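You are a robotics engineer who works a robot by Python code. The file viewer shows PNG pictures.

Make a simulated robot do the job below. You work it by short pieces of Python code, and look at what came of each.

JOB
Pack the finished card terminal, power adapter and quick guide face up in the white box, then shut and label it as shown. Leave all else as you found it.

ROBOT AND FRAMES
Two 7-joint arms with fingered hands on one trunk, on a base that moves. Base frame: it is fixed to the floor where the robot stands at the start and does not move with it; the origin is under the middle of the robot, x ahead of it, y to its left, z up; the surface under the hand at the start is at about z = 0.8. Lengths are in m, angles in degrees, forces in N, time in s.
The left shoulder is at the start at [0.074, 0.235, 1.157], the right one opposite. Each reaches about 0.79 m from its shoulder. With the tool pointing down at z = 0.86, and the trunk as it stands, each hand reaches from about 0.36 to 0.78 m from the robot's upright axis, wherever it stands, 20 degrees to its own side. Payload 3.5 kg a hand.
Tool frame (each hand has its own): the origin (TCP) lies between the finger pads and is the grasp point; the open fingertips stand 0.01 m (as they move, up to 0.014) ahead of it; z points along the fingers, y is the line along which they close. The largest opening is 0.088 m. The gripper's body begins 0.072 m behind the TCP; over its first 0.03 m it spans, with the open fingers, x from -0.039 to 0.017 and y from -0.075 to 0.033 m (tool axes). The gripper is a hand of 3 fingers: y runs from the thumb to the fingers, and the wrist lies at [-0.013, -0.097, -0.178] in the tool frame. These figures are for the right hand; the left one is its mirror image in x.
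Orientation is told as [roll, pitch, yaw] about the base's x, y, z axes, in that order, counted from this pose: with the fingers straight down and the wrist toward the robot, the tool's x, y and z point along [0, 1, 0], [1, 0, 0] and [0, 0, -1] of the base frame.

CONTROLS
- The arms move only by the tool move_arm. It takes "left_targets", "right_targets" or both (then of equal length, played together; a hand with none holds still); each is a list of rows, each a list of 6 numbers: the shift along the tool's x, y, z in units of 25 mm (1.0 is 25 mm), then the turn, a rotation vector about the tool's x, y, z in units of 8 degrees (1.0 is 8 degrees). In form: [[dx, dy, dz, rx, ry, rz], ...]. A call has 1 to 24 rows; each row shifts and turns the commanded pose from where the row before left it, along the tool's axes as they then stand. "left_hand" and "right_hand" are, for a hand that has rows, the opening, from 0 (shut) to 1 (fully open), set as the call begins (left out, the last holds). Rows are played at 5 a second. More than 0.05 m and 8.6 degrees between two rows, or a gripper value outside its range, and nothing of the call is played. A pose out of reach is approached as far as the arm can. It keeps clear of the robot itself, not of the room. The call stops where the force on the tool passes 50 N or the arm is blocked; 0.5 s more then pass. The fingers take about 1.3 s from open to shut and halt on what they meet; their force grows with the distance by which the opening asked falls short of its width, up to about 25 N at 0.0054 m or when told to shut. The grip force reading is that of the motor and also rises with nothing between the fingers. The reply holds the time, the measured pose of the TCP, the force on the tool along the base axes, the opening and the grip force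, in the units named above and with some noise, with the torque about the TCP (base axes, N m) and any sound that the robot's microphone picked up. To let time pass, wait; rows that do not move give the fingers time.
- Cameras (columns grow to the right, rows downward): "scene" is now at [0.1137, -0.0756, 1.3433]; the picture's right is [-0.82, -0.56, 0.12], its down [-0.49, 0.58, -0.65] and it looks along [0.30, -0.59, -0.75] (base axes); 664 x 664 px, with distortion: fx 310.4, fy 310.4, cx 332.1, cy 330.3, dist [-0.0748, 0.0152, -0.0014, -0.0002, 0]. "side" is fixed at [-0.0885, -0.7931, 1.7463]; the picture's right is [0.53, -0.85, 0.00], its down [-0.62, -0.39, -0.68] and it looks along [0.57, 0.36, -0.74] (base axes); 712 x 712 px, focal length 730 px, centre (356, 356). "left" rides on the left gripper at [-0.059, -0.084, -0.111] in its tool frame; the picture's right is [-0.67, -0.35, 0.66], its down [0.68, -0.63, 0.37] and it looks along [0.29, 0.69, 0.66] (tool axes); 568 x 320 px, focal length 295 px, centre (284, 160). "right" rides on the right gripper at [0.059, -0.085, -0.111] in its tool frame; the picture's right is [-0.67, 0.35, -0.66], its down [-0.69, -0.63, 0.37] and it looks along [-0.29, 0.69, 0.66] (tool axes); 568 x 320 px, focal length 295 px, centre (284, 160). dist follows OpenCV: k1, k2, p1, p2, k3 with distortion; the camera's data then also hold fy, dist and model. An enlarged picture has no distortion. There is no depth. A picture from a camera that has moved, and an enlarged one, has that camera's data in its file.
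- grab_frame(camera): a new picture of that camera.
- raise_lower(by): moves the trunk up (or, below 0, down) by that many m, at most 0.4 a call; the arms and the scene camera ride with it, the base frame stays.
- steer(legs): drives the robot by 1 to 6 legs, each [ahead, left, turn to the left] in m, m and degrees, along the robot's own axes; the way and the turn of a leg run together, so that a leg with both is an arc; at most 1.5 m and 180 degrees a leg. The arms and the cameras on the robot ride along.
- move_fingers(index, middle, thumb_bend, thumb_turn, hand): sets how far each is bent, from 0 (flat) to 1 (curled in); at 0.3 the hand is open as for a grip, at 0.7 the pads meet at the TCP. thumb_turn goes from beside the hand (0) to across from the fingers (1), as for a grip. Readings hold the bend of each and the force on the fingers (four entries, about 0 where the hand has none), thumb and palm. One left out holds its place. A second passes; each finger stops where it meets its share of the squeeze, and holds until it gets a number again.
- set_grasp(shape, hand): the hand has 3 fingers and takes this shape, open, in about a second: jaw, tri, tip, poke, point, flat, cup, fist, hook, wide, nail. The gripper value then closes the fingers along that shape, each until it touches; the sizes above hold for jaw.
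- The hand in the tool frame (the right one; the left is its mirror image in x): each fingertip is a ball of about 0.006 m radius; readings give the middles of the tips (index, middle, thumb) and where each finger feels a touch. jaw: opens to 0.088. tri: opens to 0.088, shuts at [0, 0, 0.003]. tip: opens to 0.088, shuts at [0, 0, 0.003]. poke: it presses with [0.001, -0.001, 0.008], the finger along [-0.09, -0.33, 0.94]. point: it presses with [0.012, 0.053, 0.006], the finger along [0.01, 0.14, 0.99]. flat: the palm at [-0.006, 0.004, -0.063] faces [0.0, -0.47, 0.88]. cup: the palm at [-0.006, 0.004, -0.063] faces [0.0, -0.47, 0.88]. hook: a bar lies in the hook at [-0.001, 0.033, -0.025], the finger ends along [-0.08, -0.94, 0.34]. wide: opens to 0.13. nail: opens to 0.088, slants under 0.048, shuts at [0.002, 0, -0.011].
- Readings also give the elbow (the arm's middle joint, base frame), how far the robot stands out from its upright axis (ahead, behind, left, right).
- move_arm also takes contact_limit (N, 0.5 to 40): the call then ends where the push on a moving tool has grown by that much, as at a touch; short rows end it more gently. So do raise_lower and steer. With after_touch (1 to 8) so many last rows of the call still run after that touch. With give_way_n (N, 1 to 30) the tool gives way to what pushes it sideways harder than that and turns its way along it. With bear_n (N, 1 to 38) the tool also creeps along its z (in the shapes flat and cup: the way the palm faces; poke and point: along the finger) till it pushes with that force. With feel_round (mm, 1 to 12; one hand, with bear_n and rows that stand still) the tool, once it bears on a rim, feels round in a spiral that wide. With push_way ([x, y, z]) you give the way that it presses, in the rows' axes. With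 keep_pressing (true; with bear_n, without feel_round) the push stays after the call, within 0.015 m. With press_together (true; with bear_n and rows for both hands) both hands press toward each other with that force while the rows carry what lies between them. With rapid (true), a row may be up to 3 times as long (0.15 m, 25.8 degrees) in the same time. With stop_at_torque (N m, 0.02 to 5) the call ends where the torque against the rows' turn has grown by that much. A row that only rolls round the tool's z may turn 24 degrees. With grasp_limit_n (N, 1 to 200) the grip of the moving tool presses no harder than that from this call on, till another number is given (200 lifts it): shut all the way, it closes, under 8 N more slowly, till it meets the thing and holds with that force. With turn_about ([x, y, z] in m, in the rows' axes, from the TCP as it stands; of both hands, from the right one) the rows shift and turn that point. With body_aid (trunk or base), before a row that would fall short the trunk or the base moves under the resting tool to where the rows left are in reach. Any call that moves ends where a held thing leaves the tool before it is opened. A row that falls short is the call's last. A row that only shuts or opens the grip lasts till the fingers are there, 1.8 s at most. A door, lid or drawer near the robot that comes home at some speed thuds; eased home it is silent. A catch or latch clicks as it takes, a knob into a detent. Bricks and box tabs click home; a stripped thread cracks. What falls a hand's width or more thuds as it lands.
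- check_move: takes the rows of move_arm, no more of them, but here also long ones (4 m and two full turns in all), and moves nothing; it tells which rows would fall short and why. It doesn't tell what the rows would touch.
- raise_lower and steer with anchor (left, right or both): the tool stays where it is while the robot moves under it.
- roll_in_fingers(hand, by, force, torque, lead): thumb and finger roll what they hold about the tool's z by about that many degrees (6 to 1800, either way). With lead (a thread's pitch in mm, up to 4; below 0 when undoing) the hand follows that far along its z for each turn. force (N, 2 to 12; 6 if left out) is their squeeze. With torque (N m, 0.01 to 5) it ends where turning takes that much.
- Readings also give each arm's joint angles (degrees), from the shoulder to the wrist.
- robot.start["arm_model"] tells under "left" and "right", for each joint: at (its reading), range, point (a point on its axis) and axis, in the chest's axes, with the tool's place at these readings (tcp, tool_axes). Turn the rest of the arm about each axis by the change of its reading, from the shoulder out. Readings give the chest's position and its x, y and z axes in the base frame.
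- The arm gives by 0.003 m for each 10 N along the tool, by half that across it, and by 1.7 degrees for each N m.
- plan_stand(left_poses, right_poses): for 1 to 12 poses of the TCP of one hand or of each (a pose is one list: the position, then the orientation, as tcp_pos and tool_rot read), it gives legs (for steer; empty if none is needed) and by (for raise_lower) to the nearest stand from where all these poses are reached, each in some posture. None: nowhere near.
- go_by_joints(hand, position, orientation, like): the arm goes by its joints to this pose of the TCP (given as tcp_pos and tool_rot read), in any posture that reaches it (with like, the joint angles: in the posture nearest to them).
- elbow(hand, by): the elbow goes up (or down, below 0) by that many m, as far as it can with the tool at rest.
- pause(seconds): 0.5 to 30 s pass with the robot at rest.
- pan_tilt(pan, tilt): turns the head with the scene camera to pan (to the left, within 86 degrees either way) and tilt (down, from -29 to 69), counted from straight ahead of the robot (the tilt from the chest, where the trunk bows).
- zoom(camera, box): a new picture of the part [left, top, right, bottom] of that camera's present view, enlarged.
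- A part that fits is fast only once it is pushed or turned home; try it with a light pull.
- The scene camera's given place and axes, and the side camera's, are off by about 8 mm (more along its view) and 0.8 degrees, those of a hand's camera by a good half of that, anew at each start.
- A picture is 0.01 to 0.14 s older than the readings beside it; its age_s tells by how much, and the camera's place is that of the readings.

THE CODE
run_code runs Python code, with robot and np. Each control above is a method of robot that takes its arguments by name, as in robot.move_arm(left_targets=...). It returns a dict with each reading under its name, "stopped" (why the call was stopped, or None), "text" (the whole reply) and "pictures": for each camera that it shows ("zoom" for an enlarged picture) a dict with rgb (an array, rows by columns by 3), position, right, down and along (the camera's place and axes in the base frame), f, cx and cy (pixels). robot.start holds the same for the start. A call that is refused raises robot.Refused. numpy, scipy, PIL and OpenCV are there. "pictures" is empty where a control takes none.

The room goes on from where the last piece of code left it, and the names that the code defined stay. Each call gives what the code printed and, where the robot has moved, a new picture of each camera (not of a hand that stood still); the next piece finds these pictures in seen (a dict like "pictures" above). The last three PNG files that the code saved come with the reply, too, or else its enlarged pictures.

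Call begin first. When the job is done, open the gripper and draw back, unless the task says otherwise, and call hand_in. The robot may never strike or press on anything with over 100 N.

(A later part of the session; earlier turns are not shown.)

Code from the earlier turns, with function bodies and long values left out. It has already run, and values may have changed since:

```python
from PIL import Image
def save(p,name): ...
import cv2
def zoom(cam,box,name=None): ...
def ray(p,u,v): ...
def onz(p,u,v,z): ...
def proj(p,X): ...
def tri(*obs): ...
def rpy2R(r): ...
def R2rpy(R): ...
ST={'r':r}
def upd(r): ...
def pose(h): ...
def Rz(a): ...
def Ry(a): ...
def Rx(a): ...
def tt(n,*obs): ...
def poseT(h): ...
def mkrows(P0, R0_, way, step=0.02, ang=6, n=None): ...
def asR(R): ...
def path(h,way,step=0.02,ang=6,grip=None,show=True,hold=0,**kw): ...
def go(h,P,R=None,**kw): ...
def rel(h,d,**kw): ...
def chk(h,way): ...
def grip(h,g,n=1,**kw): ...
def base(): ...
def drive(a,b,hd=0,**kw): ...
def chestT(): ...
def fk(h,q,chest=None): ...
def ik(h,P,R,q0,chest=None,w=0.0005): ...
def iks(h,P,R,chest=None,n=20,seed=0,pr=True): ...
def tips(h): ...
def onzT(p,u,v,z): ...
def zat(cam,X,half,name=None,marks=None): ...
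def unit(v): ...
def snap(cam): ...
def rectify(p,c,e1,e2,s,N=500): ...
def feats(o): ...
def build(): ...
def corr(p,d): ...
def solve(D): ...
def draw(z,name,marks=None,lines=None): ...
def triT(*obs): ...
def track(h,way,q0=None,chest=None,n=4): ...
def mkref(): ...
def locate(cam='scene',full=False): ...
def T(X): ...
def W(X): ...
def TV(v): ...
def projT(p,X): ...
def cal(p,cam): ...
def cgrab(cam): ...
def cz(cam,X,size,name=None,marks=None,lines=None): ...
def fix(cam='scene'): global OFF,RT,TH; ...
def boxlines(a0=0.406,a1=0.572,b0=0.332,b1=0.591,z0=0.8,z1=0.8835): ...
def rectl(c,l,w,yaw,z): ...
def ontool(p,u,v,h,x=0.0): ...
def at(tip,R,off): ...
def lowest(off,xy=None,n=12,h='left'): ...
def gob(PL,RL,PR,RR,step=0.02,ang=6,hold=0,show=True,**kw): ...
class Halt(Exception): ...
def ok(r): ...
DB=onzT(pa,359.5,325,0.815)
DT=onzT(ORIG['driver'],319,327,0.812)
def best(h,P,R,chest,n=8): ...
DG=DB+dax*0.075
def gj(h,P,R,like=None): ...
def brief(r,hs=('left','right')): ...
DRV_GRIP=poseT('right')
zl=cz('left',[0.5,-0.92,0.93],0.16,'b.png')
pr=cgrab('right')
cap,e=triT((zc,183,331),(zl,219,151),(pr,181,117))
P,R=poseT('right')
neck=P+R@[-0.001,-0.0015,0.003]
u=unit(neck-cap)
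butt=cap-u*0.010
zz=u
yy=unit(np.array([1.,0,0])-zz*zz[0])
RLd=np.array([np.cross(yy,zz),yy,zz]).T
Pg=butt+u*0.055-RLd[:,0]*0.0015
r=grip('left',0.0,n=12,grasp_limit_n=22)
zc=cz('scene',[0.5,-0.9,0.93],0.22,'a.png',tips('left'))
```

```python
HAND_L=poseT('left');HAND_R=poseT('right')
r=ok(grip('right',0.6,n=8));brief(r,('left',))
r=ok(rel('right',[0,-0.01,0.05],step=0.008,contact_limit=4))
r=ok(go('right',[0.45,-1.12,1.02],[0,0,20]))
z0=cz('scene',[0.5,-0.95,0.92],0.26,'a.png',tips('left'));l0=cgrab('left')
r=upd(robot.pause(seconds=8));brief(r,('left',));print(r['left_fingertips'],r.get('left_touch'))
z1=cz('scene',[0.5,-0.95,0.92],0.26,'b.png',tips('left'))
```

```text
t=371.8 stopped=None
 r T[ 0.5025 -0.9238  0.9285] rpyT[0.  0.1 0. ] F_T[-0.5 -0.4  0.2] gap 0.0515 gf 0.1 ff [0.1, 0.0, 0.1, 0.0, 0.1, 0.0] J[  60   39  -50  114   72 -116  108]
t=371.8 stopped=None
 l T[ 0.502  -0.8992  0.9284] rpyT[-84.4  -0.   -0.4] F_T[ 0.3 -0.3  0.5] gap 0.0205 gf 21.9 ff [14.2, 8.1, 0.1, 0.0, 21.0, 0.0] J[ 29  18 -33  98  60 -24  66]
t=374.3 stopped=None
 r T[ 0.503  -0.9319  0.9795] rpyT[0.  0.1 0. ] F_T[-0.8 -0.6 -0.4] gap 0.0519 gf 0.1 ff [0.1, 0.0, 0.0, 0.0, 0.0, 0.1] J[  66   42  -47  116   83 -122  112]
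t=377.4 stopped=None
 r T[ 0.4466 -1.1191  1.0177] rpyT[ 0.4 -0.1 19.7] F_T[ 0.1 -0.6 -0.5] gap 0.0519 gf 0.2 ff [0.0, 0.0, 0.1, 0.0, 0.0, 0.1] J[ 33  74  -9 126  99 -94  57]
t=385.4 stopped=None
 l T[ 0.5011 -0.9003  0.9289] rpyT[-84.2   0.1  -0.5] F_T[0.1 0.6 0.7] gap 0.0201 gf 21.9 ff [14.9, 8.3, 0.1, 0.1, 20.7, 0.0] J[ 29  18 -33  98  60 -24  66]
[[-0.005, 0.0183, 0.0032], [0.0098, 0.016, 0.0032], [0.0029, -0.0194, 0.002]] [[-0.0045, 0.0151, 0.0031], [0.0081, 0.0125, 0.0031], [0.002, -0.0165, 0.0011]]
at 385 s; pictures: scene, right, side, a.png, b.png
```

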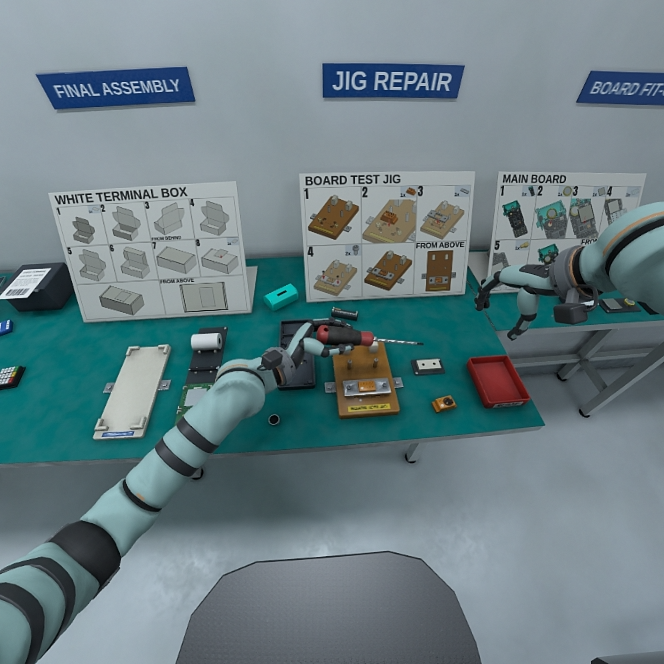

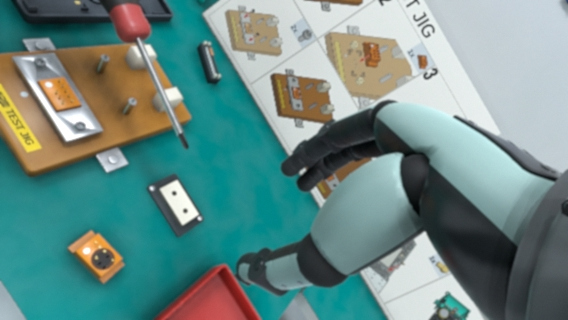

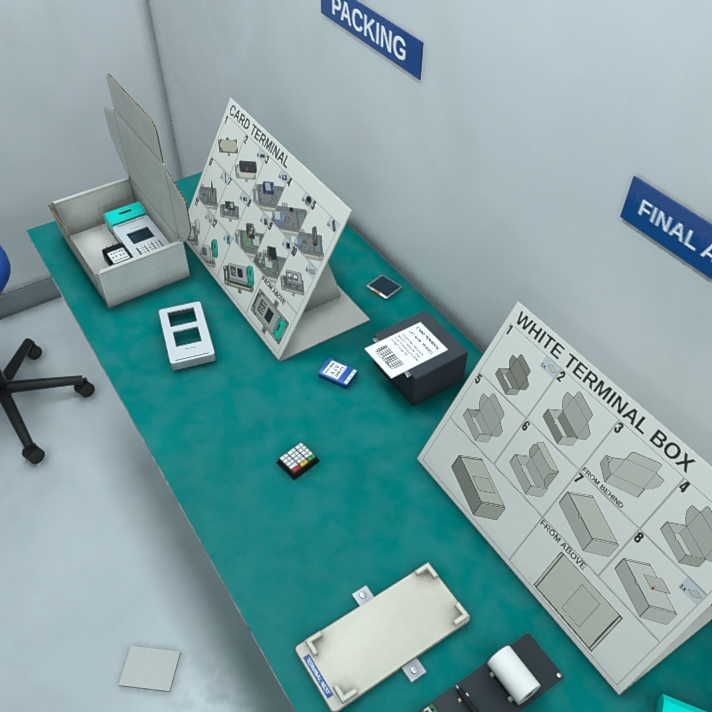

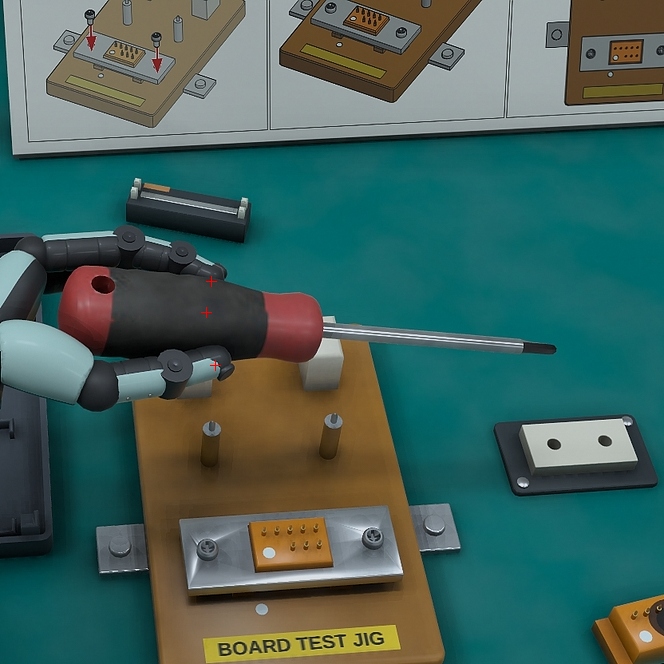

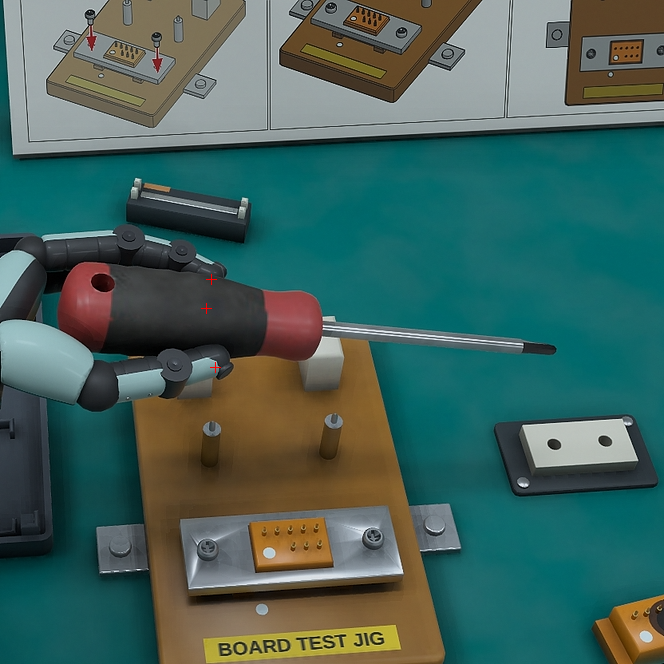

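```python
def shift(a,b,box):
    A=cv2.cvtColor(a['rgb'].astype(np.uint8),cv2.COLOR_RGB2GRAY);B=cv2.cvtColor(b['rgb'].astype(np.uint8),cv2.COLOR_RGB2GRAY)
    x0,y0,x1,y1=box;m=20;t=A[y0:y1,x0:x1];s=cv2.matchTemplate(B[y0-m:y1+m,x0-m:x1+m],t,cv2.TM_CCOEFF_NORMED);_,c,_,(x,y)=cv2.minMaxLoc(s)
    def sub(l,c_,r_): return 0.5*(l-r_)/(l-2*c_+r_)
    try: return np.round([x-m+sub(s[y,x-1],s[y,x],s[y,x+1]),y-m+sub(s[y-1,x],s[y,x],s[y+1,x])],2)
    except Exception: return np.array([x-m,y-m])
print('at 22N',shift(z0,z1,(80,270,125,305)),shift(z0,z1,(250,300,330,350)),shift(z0,z1,(510,335,565,362)))
r=grip('left',0.0,n=3,grasp_limit_n=9)
za=cz('scene',[0.5,-0.95,0.92],0.26)
for i in range(2):
    r=upd(robot.pause(seconds=4));zb=cz('scene',[0.5,-0.95,0.92],0.26,'b.png')
    print(r['left_finger forces'],r['left_fingertips'],shift(za,zb,(80,270,125,305)),shift(za,zb,(250,300,330,350)),shift(za,zb,(510,335,565,362)))
print(r.get('left_touch'))
```

```text
at 22N [-0.45 -1.83] [-0.64 -1.43] [-0.04  0.  ]
t=387.0 stopped=None
 l T[ 0.5029 -0.8991  0.9286] rpyT[-84.2   0.1  -0.5] F_T[-0.6  0.1 -0.1] gap 0.0244 gf 8.8 ff [7.0, 3.4, 0.0, 0.0, 8.3, 0.1] J[ 29  18 -33  98  60 -24  66]
[7.0, 2.9, 0.0, 0.0, 8.2, 0.1] [[-0.0049, 0.0179, 0.0028], [0.0087, 0.0161, 0.0029], [-0.0013, -0.0209, 0.0022]] [-0.66 -2.36] [-0.09 -0.84] [ 1.3  -0.04]
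[6.4, 3.1, 0.0, 0.0, 8.1, 0.0] [[-0.005, 0.0163, 0.0023], [0.0092, 0.0151, 0.0029], [0.0002, -0.0208, 0.001]] [ 1.41 -0.86] [-0.55  0.2 ] [-3.94  0.81]
[[-0.0054, 0.0136, 0.0025], [0.0078, 0.012, 0.0026], [-0.0003, -0.0169, 0.0019]]
at 395 s; pictures: scene, left, side, b.png
```

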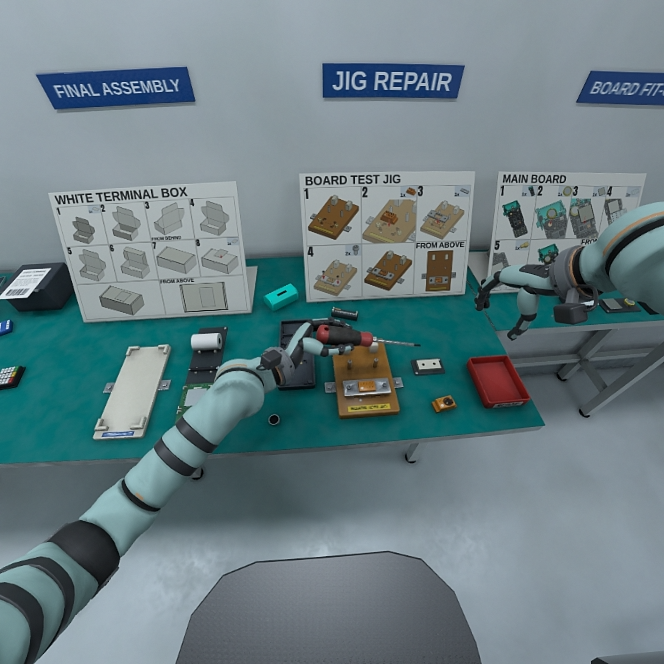

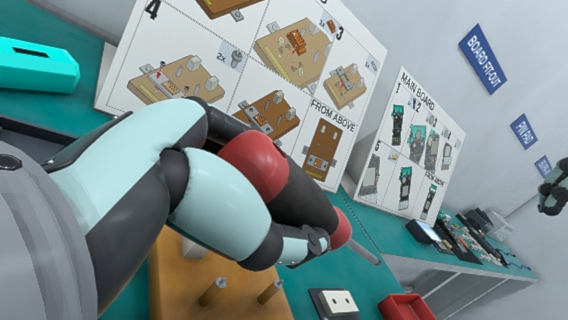

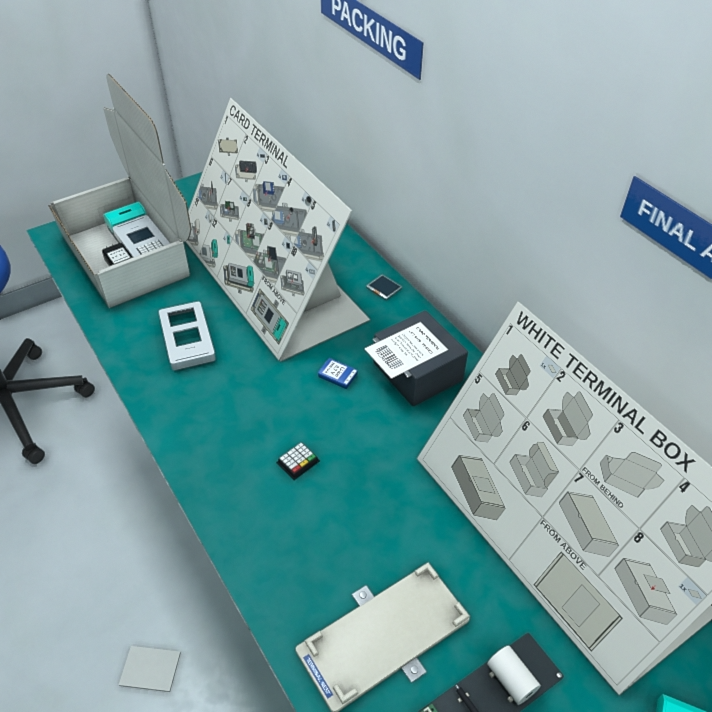

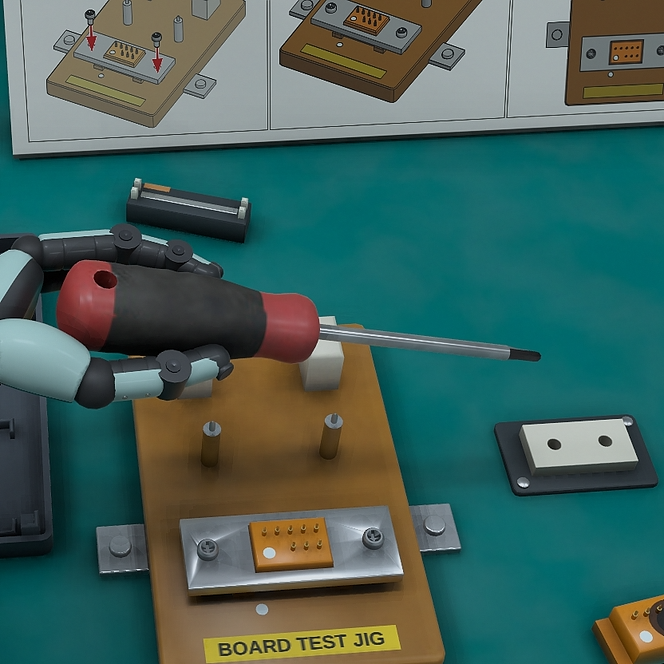

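```python
pl=cgrab('left');pr=cgrab('right');save(pr,'c.png')
tipd,e=triT((zb,541,356),(pl,381,264));root,e2=triT((zb,320,327),(pl,346,238));print(tipd,e,root,e2,np.linalg.norm(tipd-root))
# use lengths: the grip point is known, the tip is 0.143 from it along the ray
P,R=poseT('left');g=P+R@[-0.002,-0.001,0.003]
o,d=ray(zb,541,356);o=T(o);d=TV(d);b_=d@(o-g);disc=b_*b_-((o-g)@(o-g)-0.142**2);print([o+d*(-b_+s*np.sqrt(max(disc,0))) for s in(-1,1)],g)
```

```text
[ 0.5058 -1.0428  0.8884] [0.0011, 0.0011] [ 0.4983 -0.9459  0.9204] [0.0035, 0.0035] 0.10237678278194277
[array([ 0.4201, -0.9941,  1.0014]), array([ 0.5017, -1.04  ,  0.8955])] [ 0.5018 -0.9023  0.9303]
at 395 s; pictures: c.png
```

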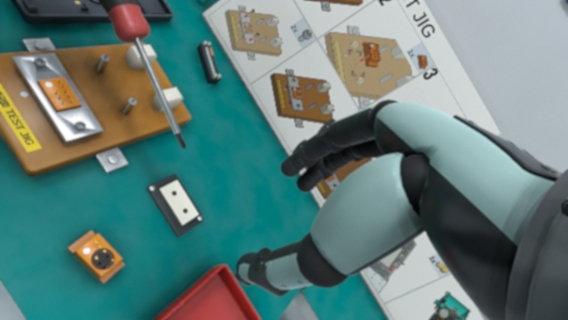

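```python
r=grip('left',0.0,n=1,grasp_limit_n=14)
Rr=rpy2R([15.7,0,0]);nk=np.array([0.5025,-0.9265,0.9232]);Pn=nk-Rr@[-0.001,-0.0015,0.001]
r=ok(path('right',[(Pn-Rr[:,2]*0.06,Rr)],step=0.025,grip=0.62,hold=1))
r=ok(go('right',Pn,Rr,step=0.012,hold=1));print(tips('right'))
r=ok(grip('right',0.0,n=8,grasp_limit_n=14));print(r['right_fingertips'],r.get('right_touch'))
z=cz('scene',[0.5,-0.95,0.92],0.26,'a.png',tips('right'))
```

```text
t=395.4 stopped=None
 l T[ 0.5029 -0.8991  0.9286] rpyT[-84.2   0.1  -0.5] F_T[ 0.3 -0.5  0.2] gap 0.0243 gf 14.4 ff [8.8, 4.7, 0.0, 0.0, 11.7, 0.0] J[ 29  18 -33  98  60 -24  66]
t=397.8 stopped=None
 r T[ 0.5021 -0.9422  0.9831] rpyT[15.4  0.4  0. ] F_T[0.4 0.4 0.4] gap 0.0531 gf 0.1 ff [0.0, 0.0, 0.0, 0.1, 0.1, 0.1] J[  56   46  -36  119   78 -105  103]
t=399.4 stopped=None
 r T[ 0.5067 -0.9273  0.9226] rpyT[15.8 -0.1  0.1] F_T[ 0.5 -0.3 -0.6] gap 0.0531 gf 0.2 ff [0.0, 0.0, 0.0, 0.0, 0.0, 0.0] J[ 50  42 -40 116  66 -97  98]
[[ 0.5396 -0.9215  0.9197]
 [ 0.5394 -0.9348  0.917 ]
 [ 0.4732 -0.9269  0.9205]]
t=402.9 stopped=None
 r T[ 0.5068 -0.9273  0.9229] rpyT[15.8 -0.2  0. ] F_T[ 0.2 -1.   0.2] gap 0.0155 gf 14.1 ff [10.1, 4.9, 0.0, 0.1, 13.8, 0.1] J[ 50  42 -40 116  66 -97  98]
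[[0.0062, 0.0089, 0.0048], [-0.0083, 0.0103, 0.0028], [0.0002, -0.023, 0.0037]] [[0.0065, 0.0046, 0.0041], [-0.009, 0.0058, 0.0029], [0.0002, -0.0195, 0.003]]
at 403 s; pictures: scene, right, side, a.png
```

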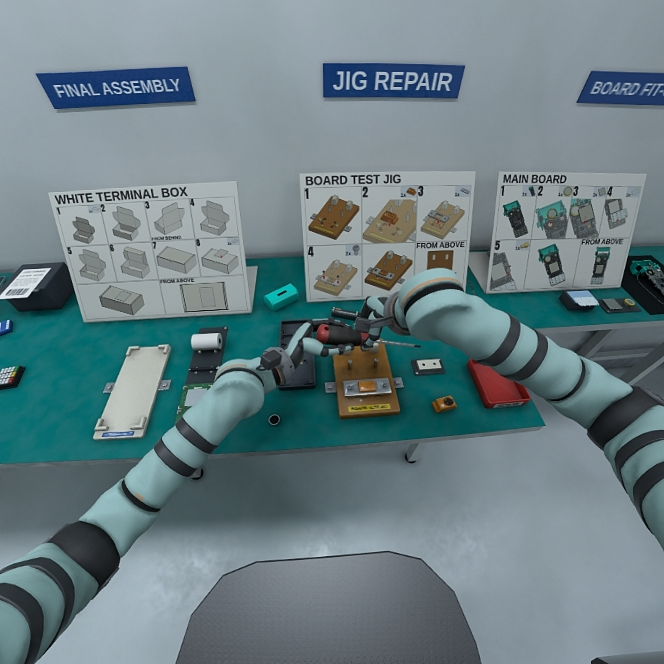

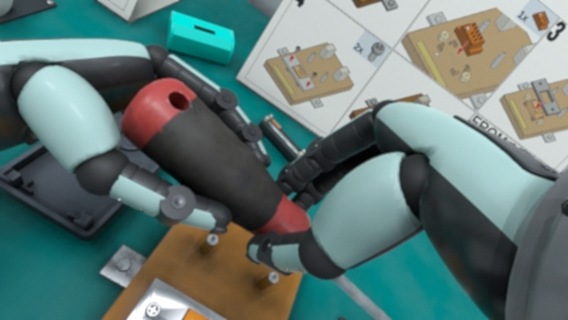

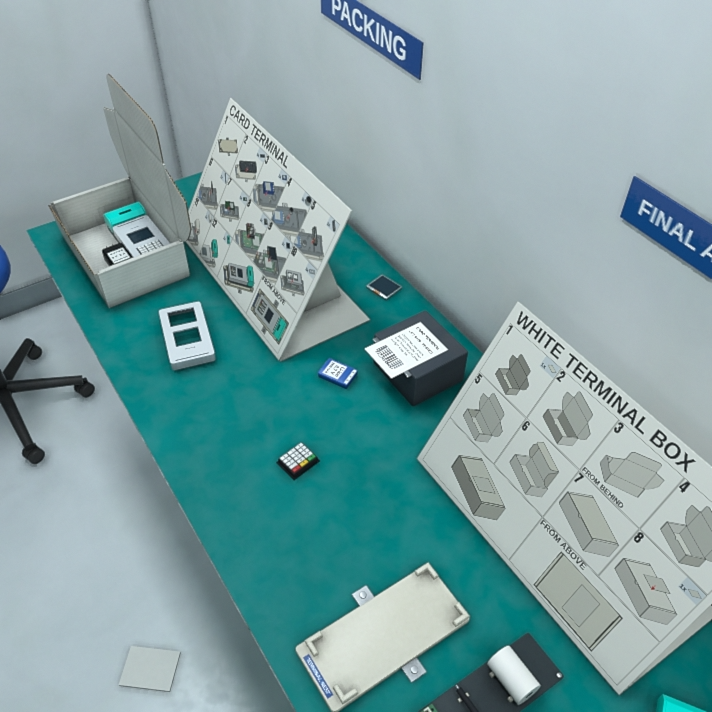

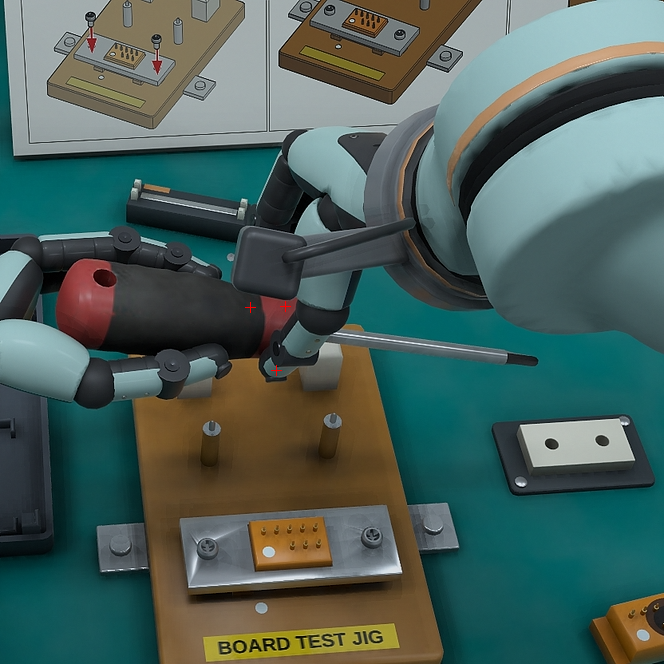

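```python
r=ok(grip('left',0.8,n=6))
r=ok(rel('left',[0,0.11,0.012],step=0.015,show=False))
r=ok(go('right',[0.60,-1.05,0.92],DRV_GRIP[1],step=0.015,show=False))
r=ok(go('right',DRV_GRIP[0]+[0.004,0,0.035],DRV_GRIP[1],step=0.012,hold=1));print(r.get('right_touch'))
r=go('right',DRV_GRIP[0]+[0.004,0,-0.006],step=0.004,contact_limit=3)
z=cz('scene',DG,0.25,'a.png',tips('right'),[[DB,DT]])
if poseT('right')[0][2]<0.823:
    r=grip('right',0.55,n=8)
    r=ok(rel('right',[0,0,0.08],step=0.012,show=False));r=ok(go('right',[0.45,-1.14,1.02],[0,0,20]))
    z=cz('scene',DG,0.25,'b.png',None,[[DB,DT]])
```

```text
t=405.3 stopped=None
 l T[ 0.5027 -0.8978  0.9293] rpyT[-84.4   0.1  -0.4] F_T[-0.1 -0.  -0.5] gap 0.0718 gf 0.0 ff [0.0, 0.0, 0.1, 0.0, 0.1, 0.0] J[ 29  18 -33  98  60 -24  66]
t=413.2 stopped=None
 r T[ 0.6327 -1.0743  0.8507] rpyT[-0.2 -0.1  2.2] F_T[0.1 0.6 1.2] gap 0.0144 gf 14.1 ff [9.8, 5.0, 0.0, 0.1, 14.8, 0.0] J[ 53  44 -40  80  60 -75  57]
[[0.0057, 0.005, 0.0023], [-0.0094, 0.0054, 0.0029], [-0.0004, -0.0201, 0.0016]]
t=415.6 stopped=None
 r T[ 0.6314 -1.0752  0.8135] rpyT[-0.2 -0.2  2.1] F_T[0.5 0.7 0.3] gap 0.0144 gf 14.1 ff [10.3, 5.2, 0.0, 0.0, 14.8, 0.0] J[ 51  41 -41  76  56 -69  55]
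t=418.3 stopped=None
 r T[ 0.631  -1.0751  0.8135] rpyT[-0.2 -0.1  2.1] F_T[-0.7 -0.3 -0.6] gap 0.0476 gf 0.0 ff [0.0, 0.0, 0.0, 0.0, 0.1, 0.0] J[ 51  41 -41  76  56 -69  55]
t=423.0 stopped=None
 r T[ 0.4505 -1.14    1.0228] rpyT[-0.3  0.3 20.5] F_T[0.1 0.7 0.1] gap 0.0476 gf 0.2 ff [0.1, 0.0, 0.0, 0.0, 0.0, 0.0] J[ 34  86 -14 124 100 -79  49]
at 423 s; pictures: scene, right, left, side, a.png, b.png
```

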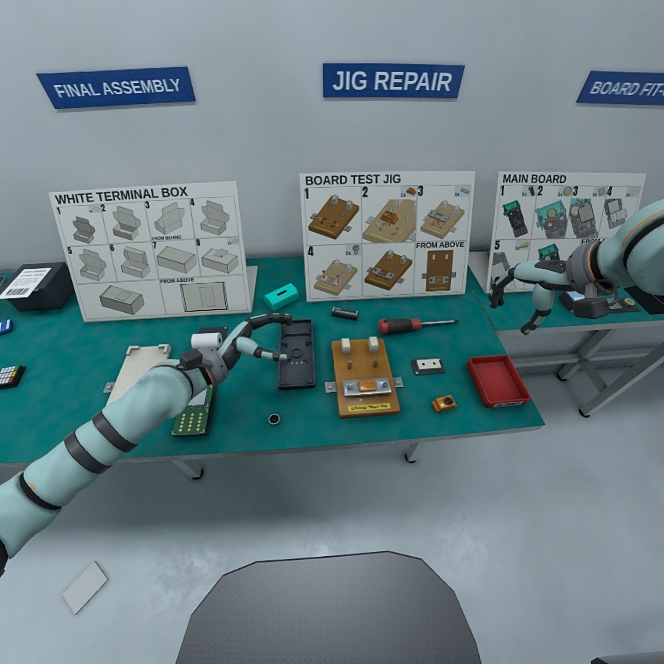

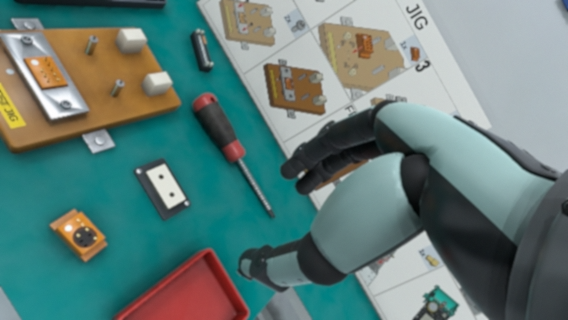

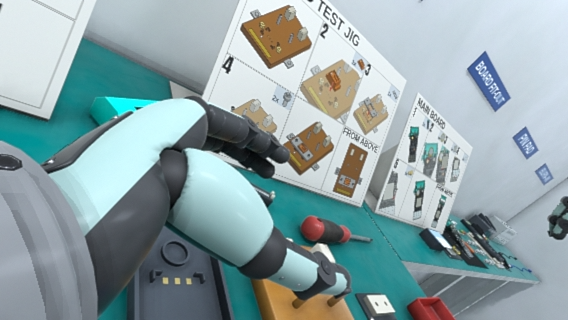

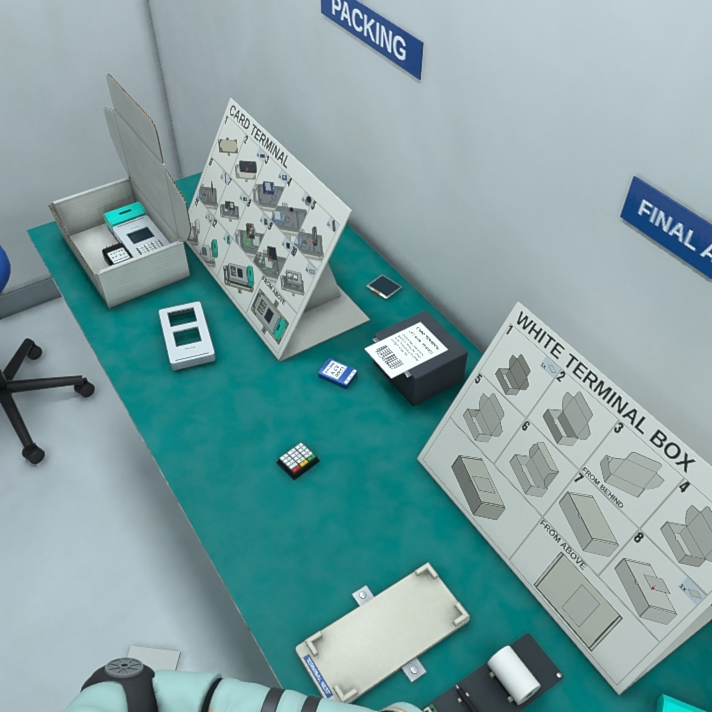

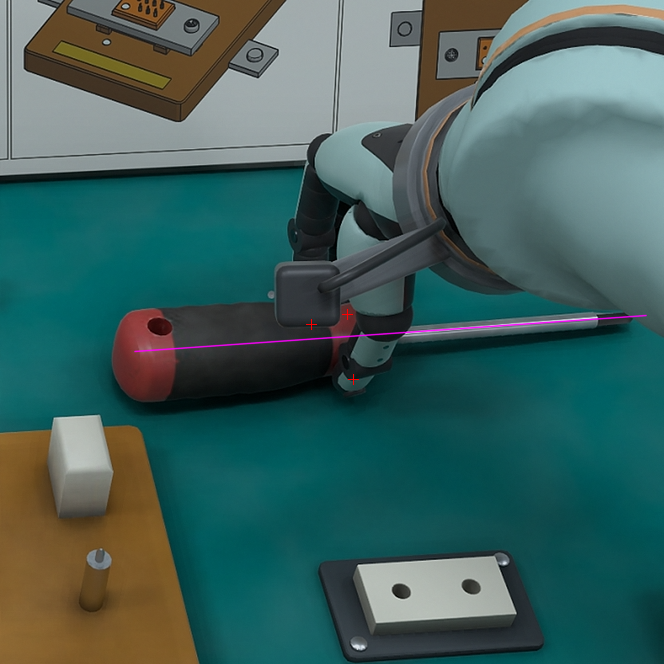

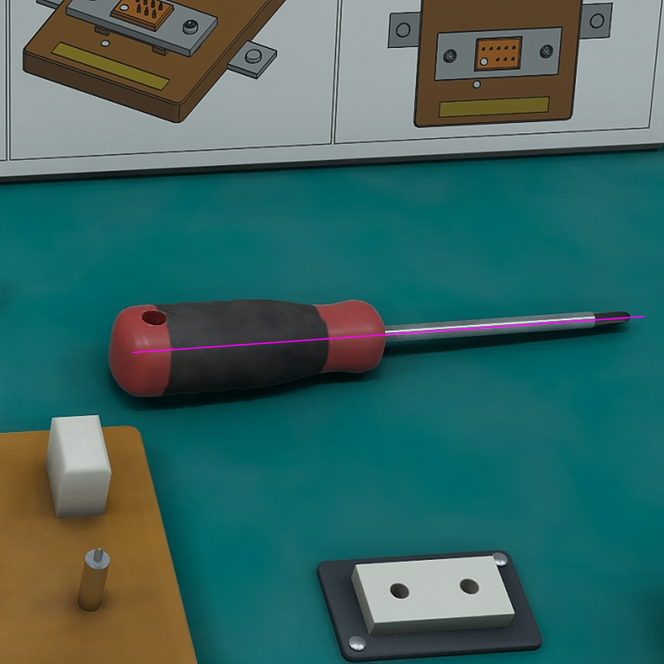

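```python
r=ok(go('left',[0.43,-0.82,1.0],[-90,-42,0],hold=2))
def prof(label,h='left',N=330):
    P,R=poseT(h);c=P+R@[0,0.015,-0.04];z=cz('scene',c,0.2)
    im,_=rectify(z,c,R[:,2],-R[:,1],0.0825,N);im=np.ascontiguousarray(im)
    px=lambda y,zz:(int((zz+0.04+0.0825)/0.165*N),int((0.015-y+0.0825)/0.165*N))
    for y in np.arange(-0.06,0.09,0.02):
        for zz in np.arange(-0.12,0.041,0.02): cv2.circle(im,px(y,zz),1,(255,255,0),-1)
    cv2.drawMarker(im,px(0,0),(255,0,0),cv2.MARKER_CROSS,10,1);cv2.putText(im,label,(4,14),0,0.45,(255,255,255),1)
    print(label,ST['r'][h+'_fingertips'],ST['r'][h+'_bend'],ST['r'][h+'_finger forces']);return im
ims=[]
def mf(h='left',**k):
    upd(robot.move_fingers(hand=h,**k));return upd(robot.pause(seconds=0.8))
grip('left',0.0,n=8,grasp_limit_n=6);ims.append(prof('jaw shut'))
mf(index=0.3,middle=0.3);ims.append(prof('f.3 after shut'))
mf(thumb_bend=1.0);ims.append(prof('f.3 t1'))
mf(index=0.5,middle=0.5);ims.append(prof('f.5 t1'))
upd(robot.set_grasp(shape='hook',hand='left'));upd(robot.pause(seconds=0.8));ims.append(prof('hook'))
upd(robot.set_grasp(shape='fist',hand='left'));upd(robot.pause(seconds=0.8));ims.append(prof('fist'))
Image.fromarray(np.vstack([np.hstack(ims[:3]),np.hstack(ims[3:])])).save('a.png')
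upd(robot.set_grasp(shape='jaw',hand='left'));
```

```text
t=425.6 stopped=None
 l T[ 0.4329 -0.8192  0.9989] rpyT[-90.2 -42.3  -0.1] F_T[-0.2  0.4  1.1] gap 0.0718 gf 0.1 ff [0.0, 0.0, 0.0, 0.0, 0.0, 0.0] J[ 12  12 -14 108 130 -44 -25]
t=430.1 stopped=None
 l T[ 0.4329 -0.8192  0.9989] rpyT[-90.2 -42.3  -0.1] F_T[-0.3  0.9 -0.2] gap 0.0002 gf 5.4 ff [0.0, 0.1, 0.0, 0.0, 0.0, 0.1] J[ 12  12 -14 108 130 -44 -25]
jaw shut [[-0.0062, 0.0021, 0.0028], [0.0094, 0.0009, 0.0022], [0.0005, -0.004, 0.0018]] [0.7, 0.71, 0.7, 1.0] [0.0, 0.1, 0.0, 0.0, 0.0, 0.1]
f.3 after shut [[-0.0041, 0.0129, 0.0059], [0.0086, 0.0219, 0.0069], [-0.0012, 0.0041, -0.0005]] [0.58, 0.53, 0.72, 1.0] [0.0, 0.1, 0.0, 0.1, 0.0, 0.0]
f.3 t1 [[-0.0043, 0.0176, 0.0062], [0.0083, 0.0476, 0.004], [-0.0018, 0.01, -0.0032]] [0.53, 0.33, 0.78, 1.0] [0.0, 0.0, 0.0, 0.0, 0.1, 0.0]
f.5 t1 [[-0.0051, 0.0305, 0.0066], [0.0098, 0.0284, 0.003], [-0.0047, 0.0178, -0.0087]] [0.44, 0.49, 0.82, 1.0] [0.0, 0.0, 0.1, 0.0, 0.0, 0.0]
hook [[-0.0068, 0.028, -0.0142], [0.0094, 0.0309, -0.009], [-0.0413, 0.0415, -0.0352]] [0.58, 0.53, 0.78, 0.13] [0.0, 0.0, 0.0, 0.0, 0.1, 0.2]
fist [[-0.0058, -0.004, -0.0473], [0.0083, -0.0061, -0.0482], [-0.0163, 0.0151, -0.0155]] [1.0, 1.0, 0.85, 0.85] [0.1, 0.0, 0.0, 0.0, 0.0, 0.1]
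at 442 s; pictures: scene, left, side, a.png
```

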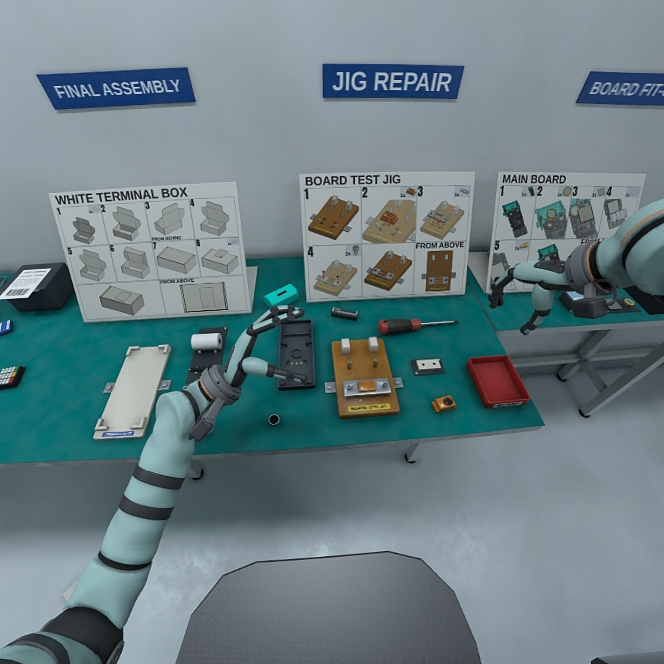

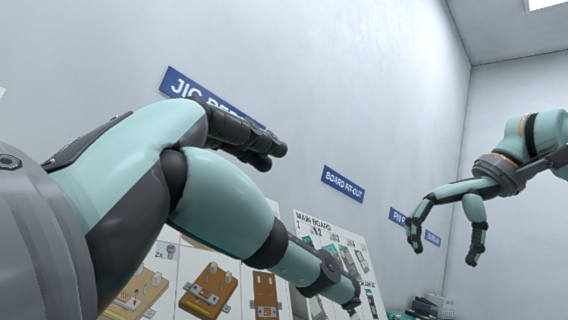

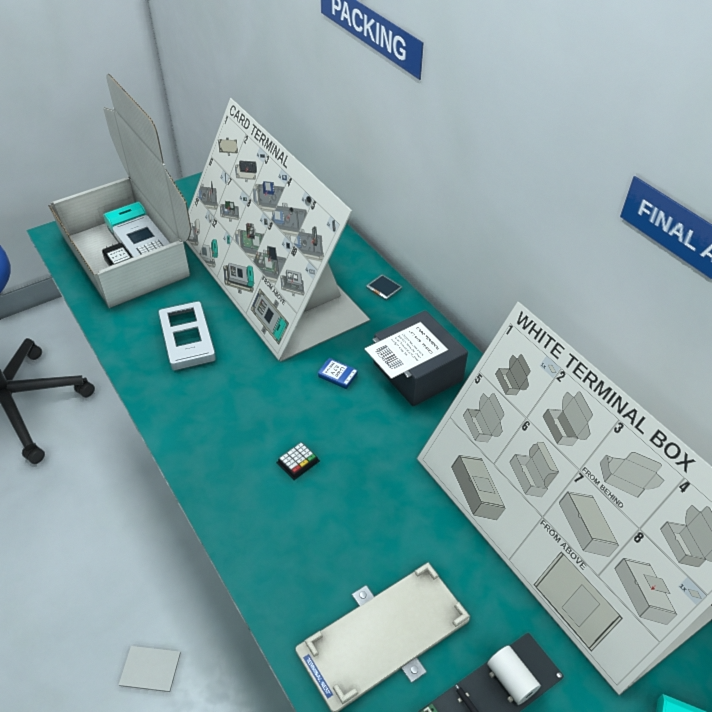

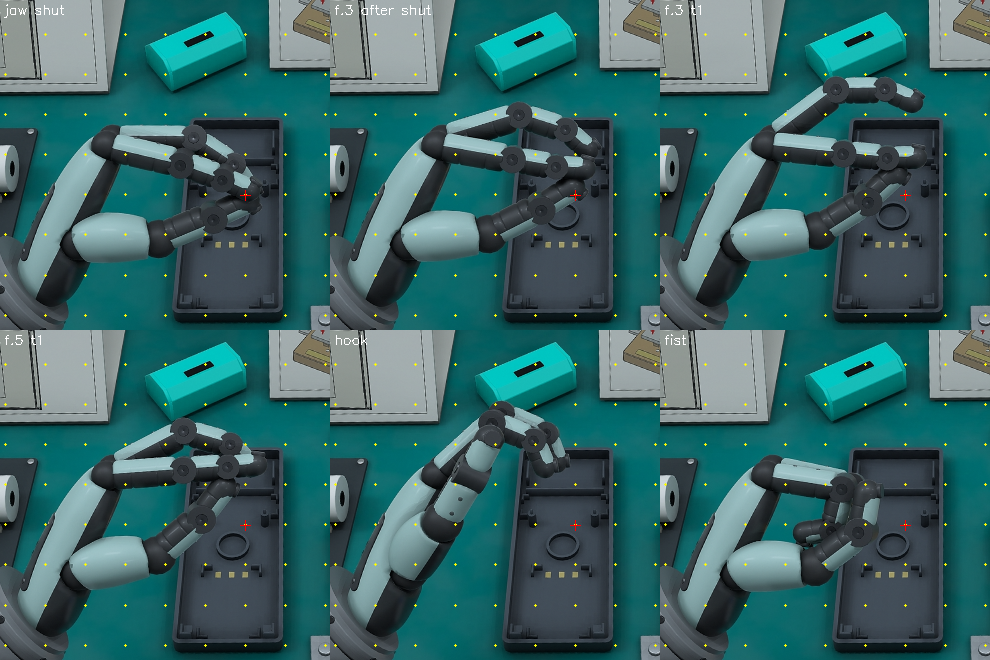

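```python
ims=[]
grip('left',1.0,n=4,grasp_limit_n=20);ims.append(prof('open'))
mf(thumb_bend=0.7);mf(thumb_bend=0.7);ims.append(prof('t.7'))
mf(thumb_bend=0.85);mf(thumb_bend=0.85);ims.append(prof('t.85'))
mf(thumb_bend=1.0);mf(thumb_bend=1.0);ims.append(prof('t1'))
mf(index=0.22,middle=0.22);ims.append(prof('f.22 t1'))
mf(index=0.38,middle=0.42);ims.append(prof('f.38/.42 t1'))
Image.fromarray(np.vstack([np.hstack(ims[:3]),np.hstack(ims[3:])])).save('a.png')
upd(robot.set_grasp(shape='jaw',hand='left'));
```

```text
t=443.2 stopped=None
 l T[ 0.4329 -0.8192  0.9989] rpyT[-90.2 -42.3  -0.1] F_T[-0.   0.5 -0.5] gap 0.0822 gf 0.2 ff [0.0, 0.0, 0.1, 0.0, 0.1, 0.1] J[ 12  12 -14 108 130 -44 -25]
open [[-0.0054, 0.0465, 0.0028], [0.0087, 0.0496, 0.0028], [-0.0003, -0.0496, 0.0014]] [0.33, 0.3, 0.34, 0.97] [0.0, 0.0, 0.1, 0.0, 0.1, 0.1]
t.7 [[-0.0044, 0.0486, 0.0028], [0.0087, 0.0496, 0.0028], [-0.0051, -0.0075, 0.0028]] [0.31, 0.3, 0.72, 0.98] [0.0, 0.1, 0.1, 0.0, 0.0, 0.0]
t.85 [[-0.0044, 0.0486, 0.0028], [0.0087, 0.0496, 0.0028], [-0.0083, 0.0151, -0.009]] [0.31, 0.3, 0.85, 0.97] [0.0, 0.0, 0.1, 0.0, 0.1, 0.0]
t1 [[-0.0044, 0.0486, 0.0028], [0.0087, 0.0496, 0.0028], [-0.0014, 0.0222, -0.0134]] [0.31, 0.3, 1.0, 0.83] [0.0, 0.0, 0.1, 0.0, 0.0, 0.0]
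f.22 t1 [[-0.0056, 0.0583, -0.0028], [0.0094, 0.0604, 0.0017], [-0.0014, 0.0222, -0.0134]] [0.22, 0.22, 1.0, 0.83] [0.2, 0.0, 0.0, 0.0, 0.0, 0.1]
f.38/.42 t1 [[-0.0061, 0.0479, 0.0029], [0.0085, 0.0371, 0.0041], [-0.0044, 0.0257, -0.0186]] [0.32, 0.41, 1.0, 0.8] [0.0, 0.0, 0.1, 0.1, 0.1, 0.0]
at 459 s; pictures: scene, side, a.png
```

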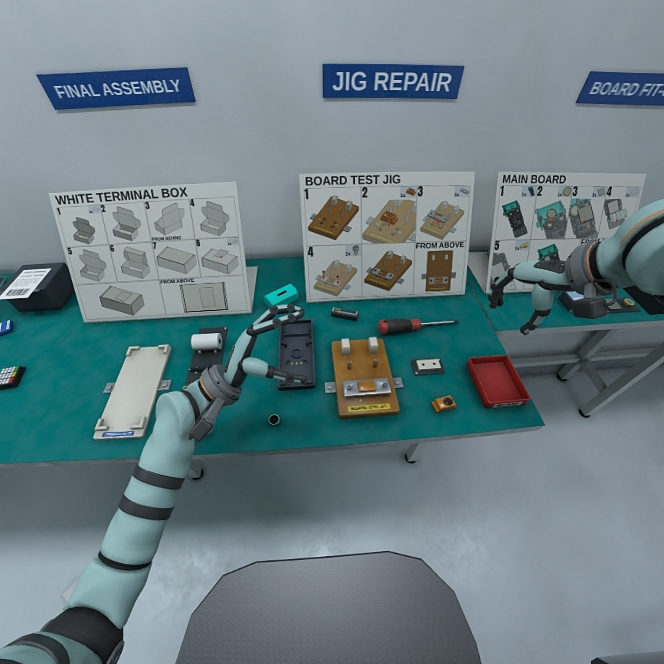

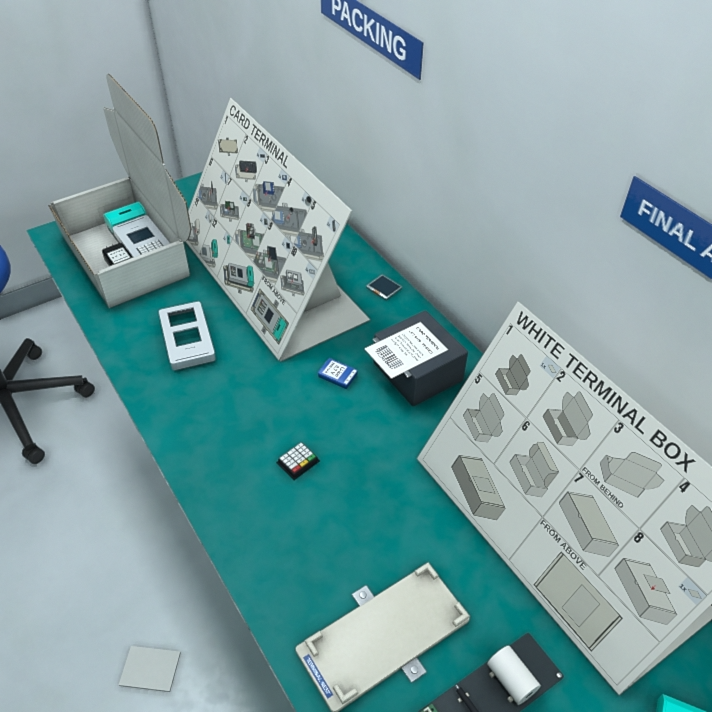

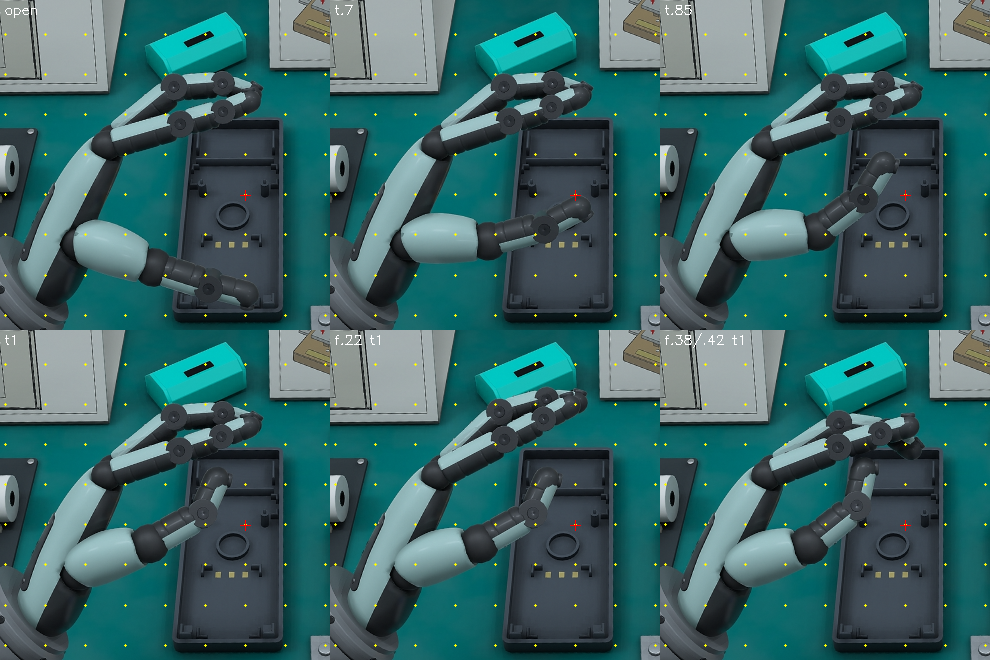

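```python
r=ok(go('left',[0.42,-0.55,1.0],[0,0,-20],show=False))
r=ok(drive(-0.0,-1.40,0))
r=ok(go('right',[0.30,-1.85,0.98],[0,0,20],show=False))
upd(robot.pan_tilt(pan=-35,tilt=32))
pa2=cgrab('scene')
z1=cz('scene',[0.75,-1.95,0.82],0.55,'a.png');z2=cz('scene',[0.75,-2.5,0.82],0.7,'b.png')
```

```text
base (array([ 0.0012, -1.396 ]), np.float64(-1.2726907103632144)) [0.513, 0.265, 0.604, 0.595]
t=468.6 stopped=None
 l T[ 0.4277 -1.1119  1.    ] rpyT[ -0.1  -0.2 -21.2] F_T[-0.   1.   0.1] gap 0.0812 gf 0.1 ff [0.1, 0.0, 0.0, 0.1, 0.0, 0.0] J[ 29  95 -19 132  92 -66  54]
 r T[ 0.4482 -1.7065  1.0216] rpyT[-0.5  0.2 19.2] F_T[-0.5 -0.1  1. ] gap 0.0476 gf 0.1 ff [0.1, 0.1, 0.1, 0.0, 0.1, 0.1] J[ 34  85 -15 124 100 -79  49]
at 474 s; pictures: scene, right, left, side, a.png, b.png
```

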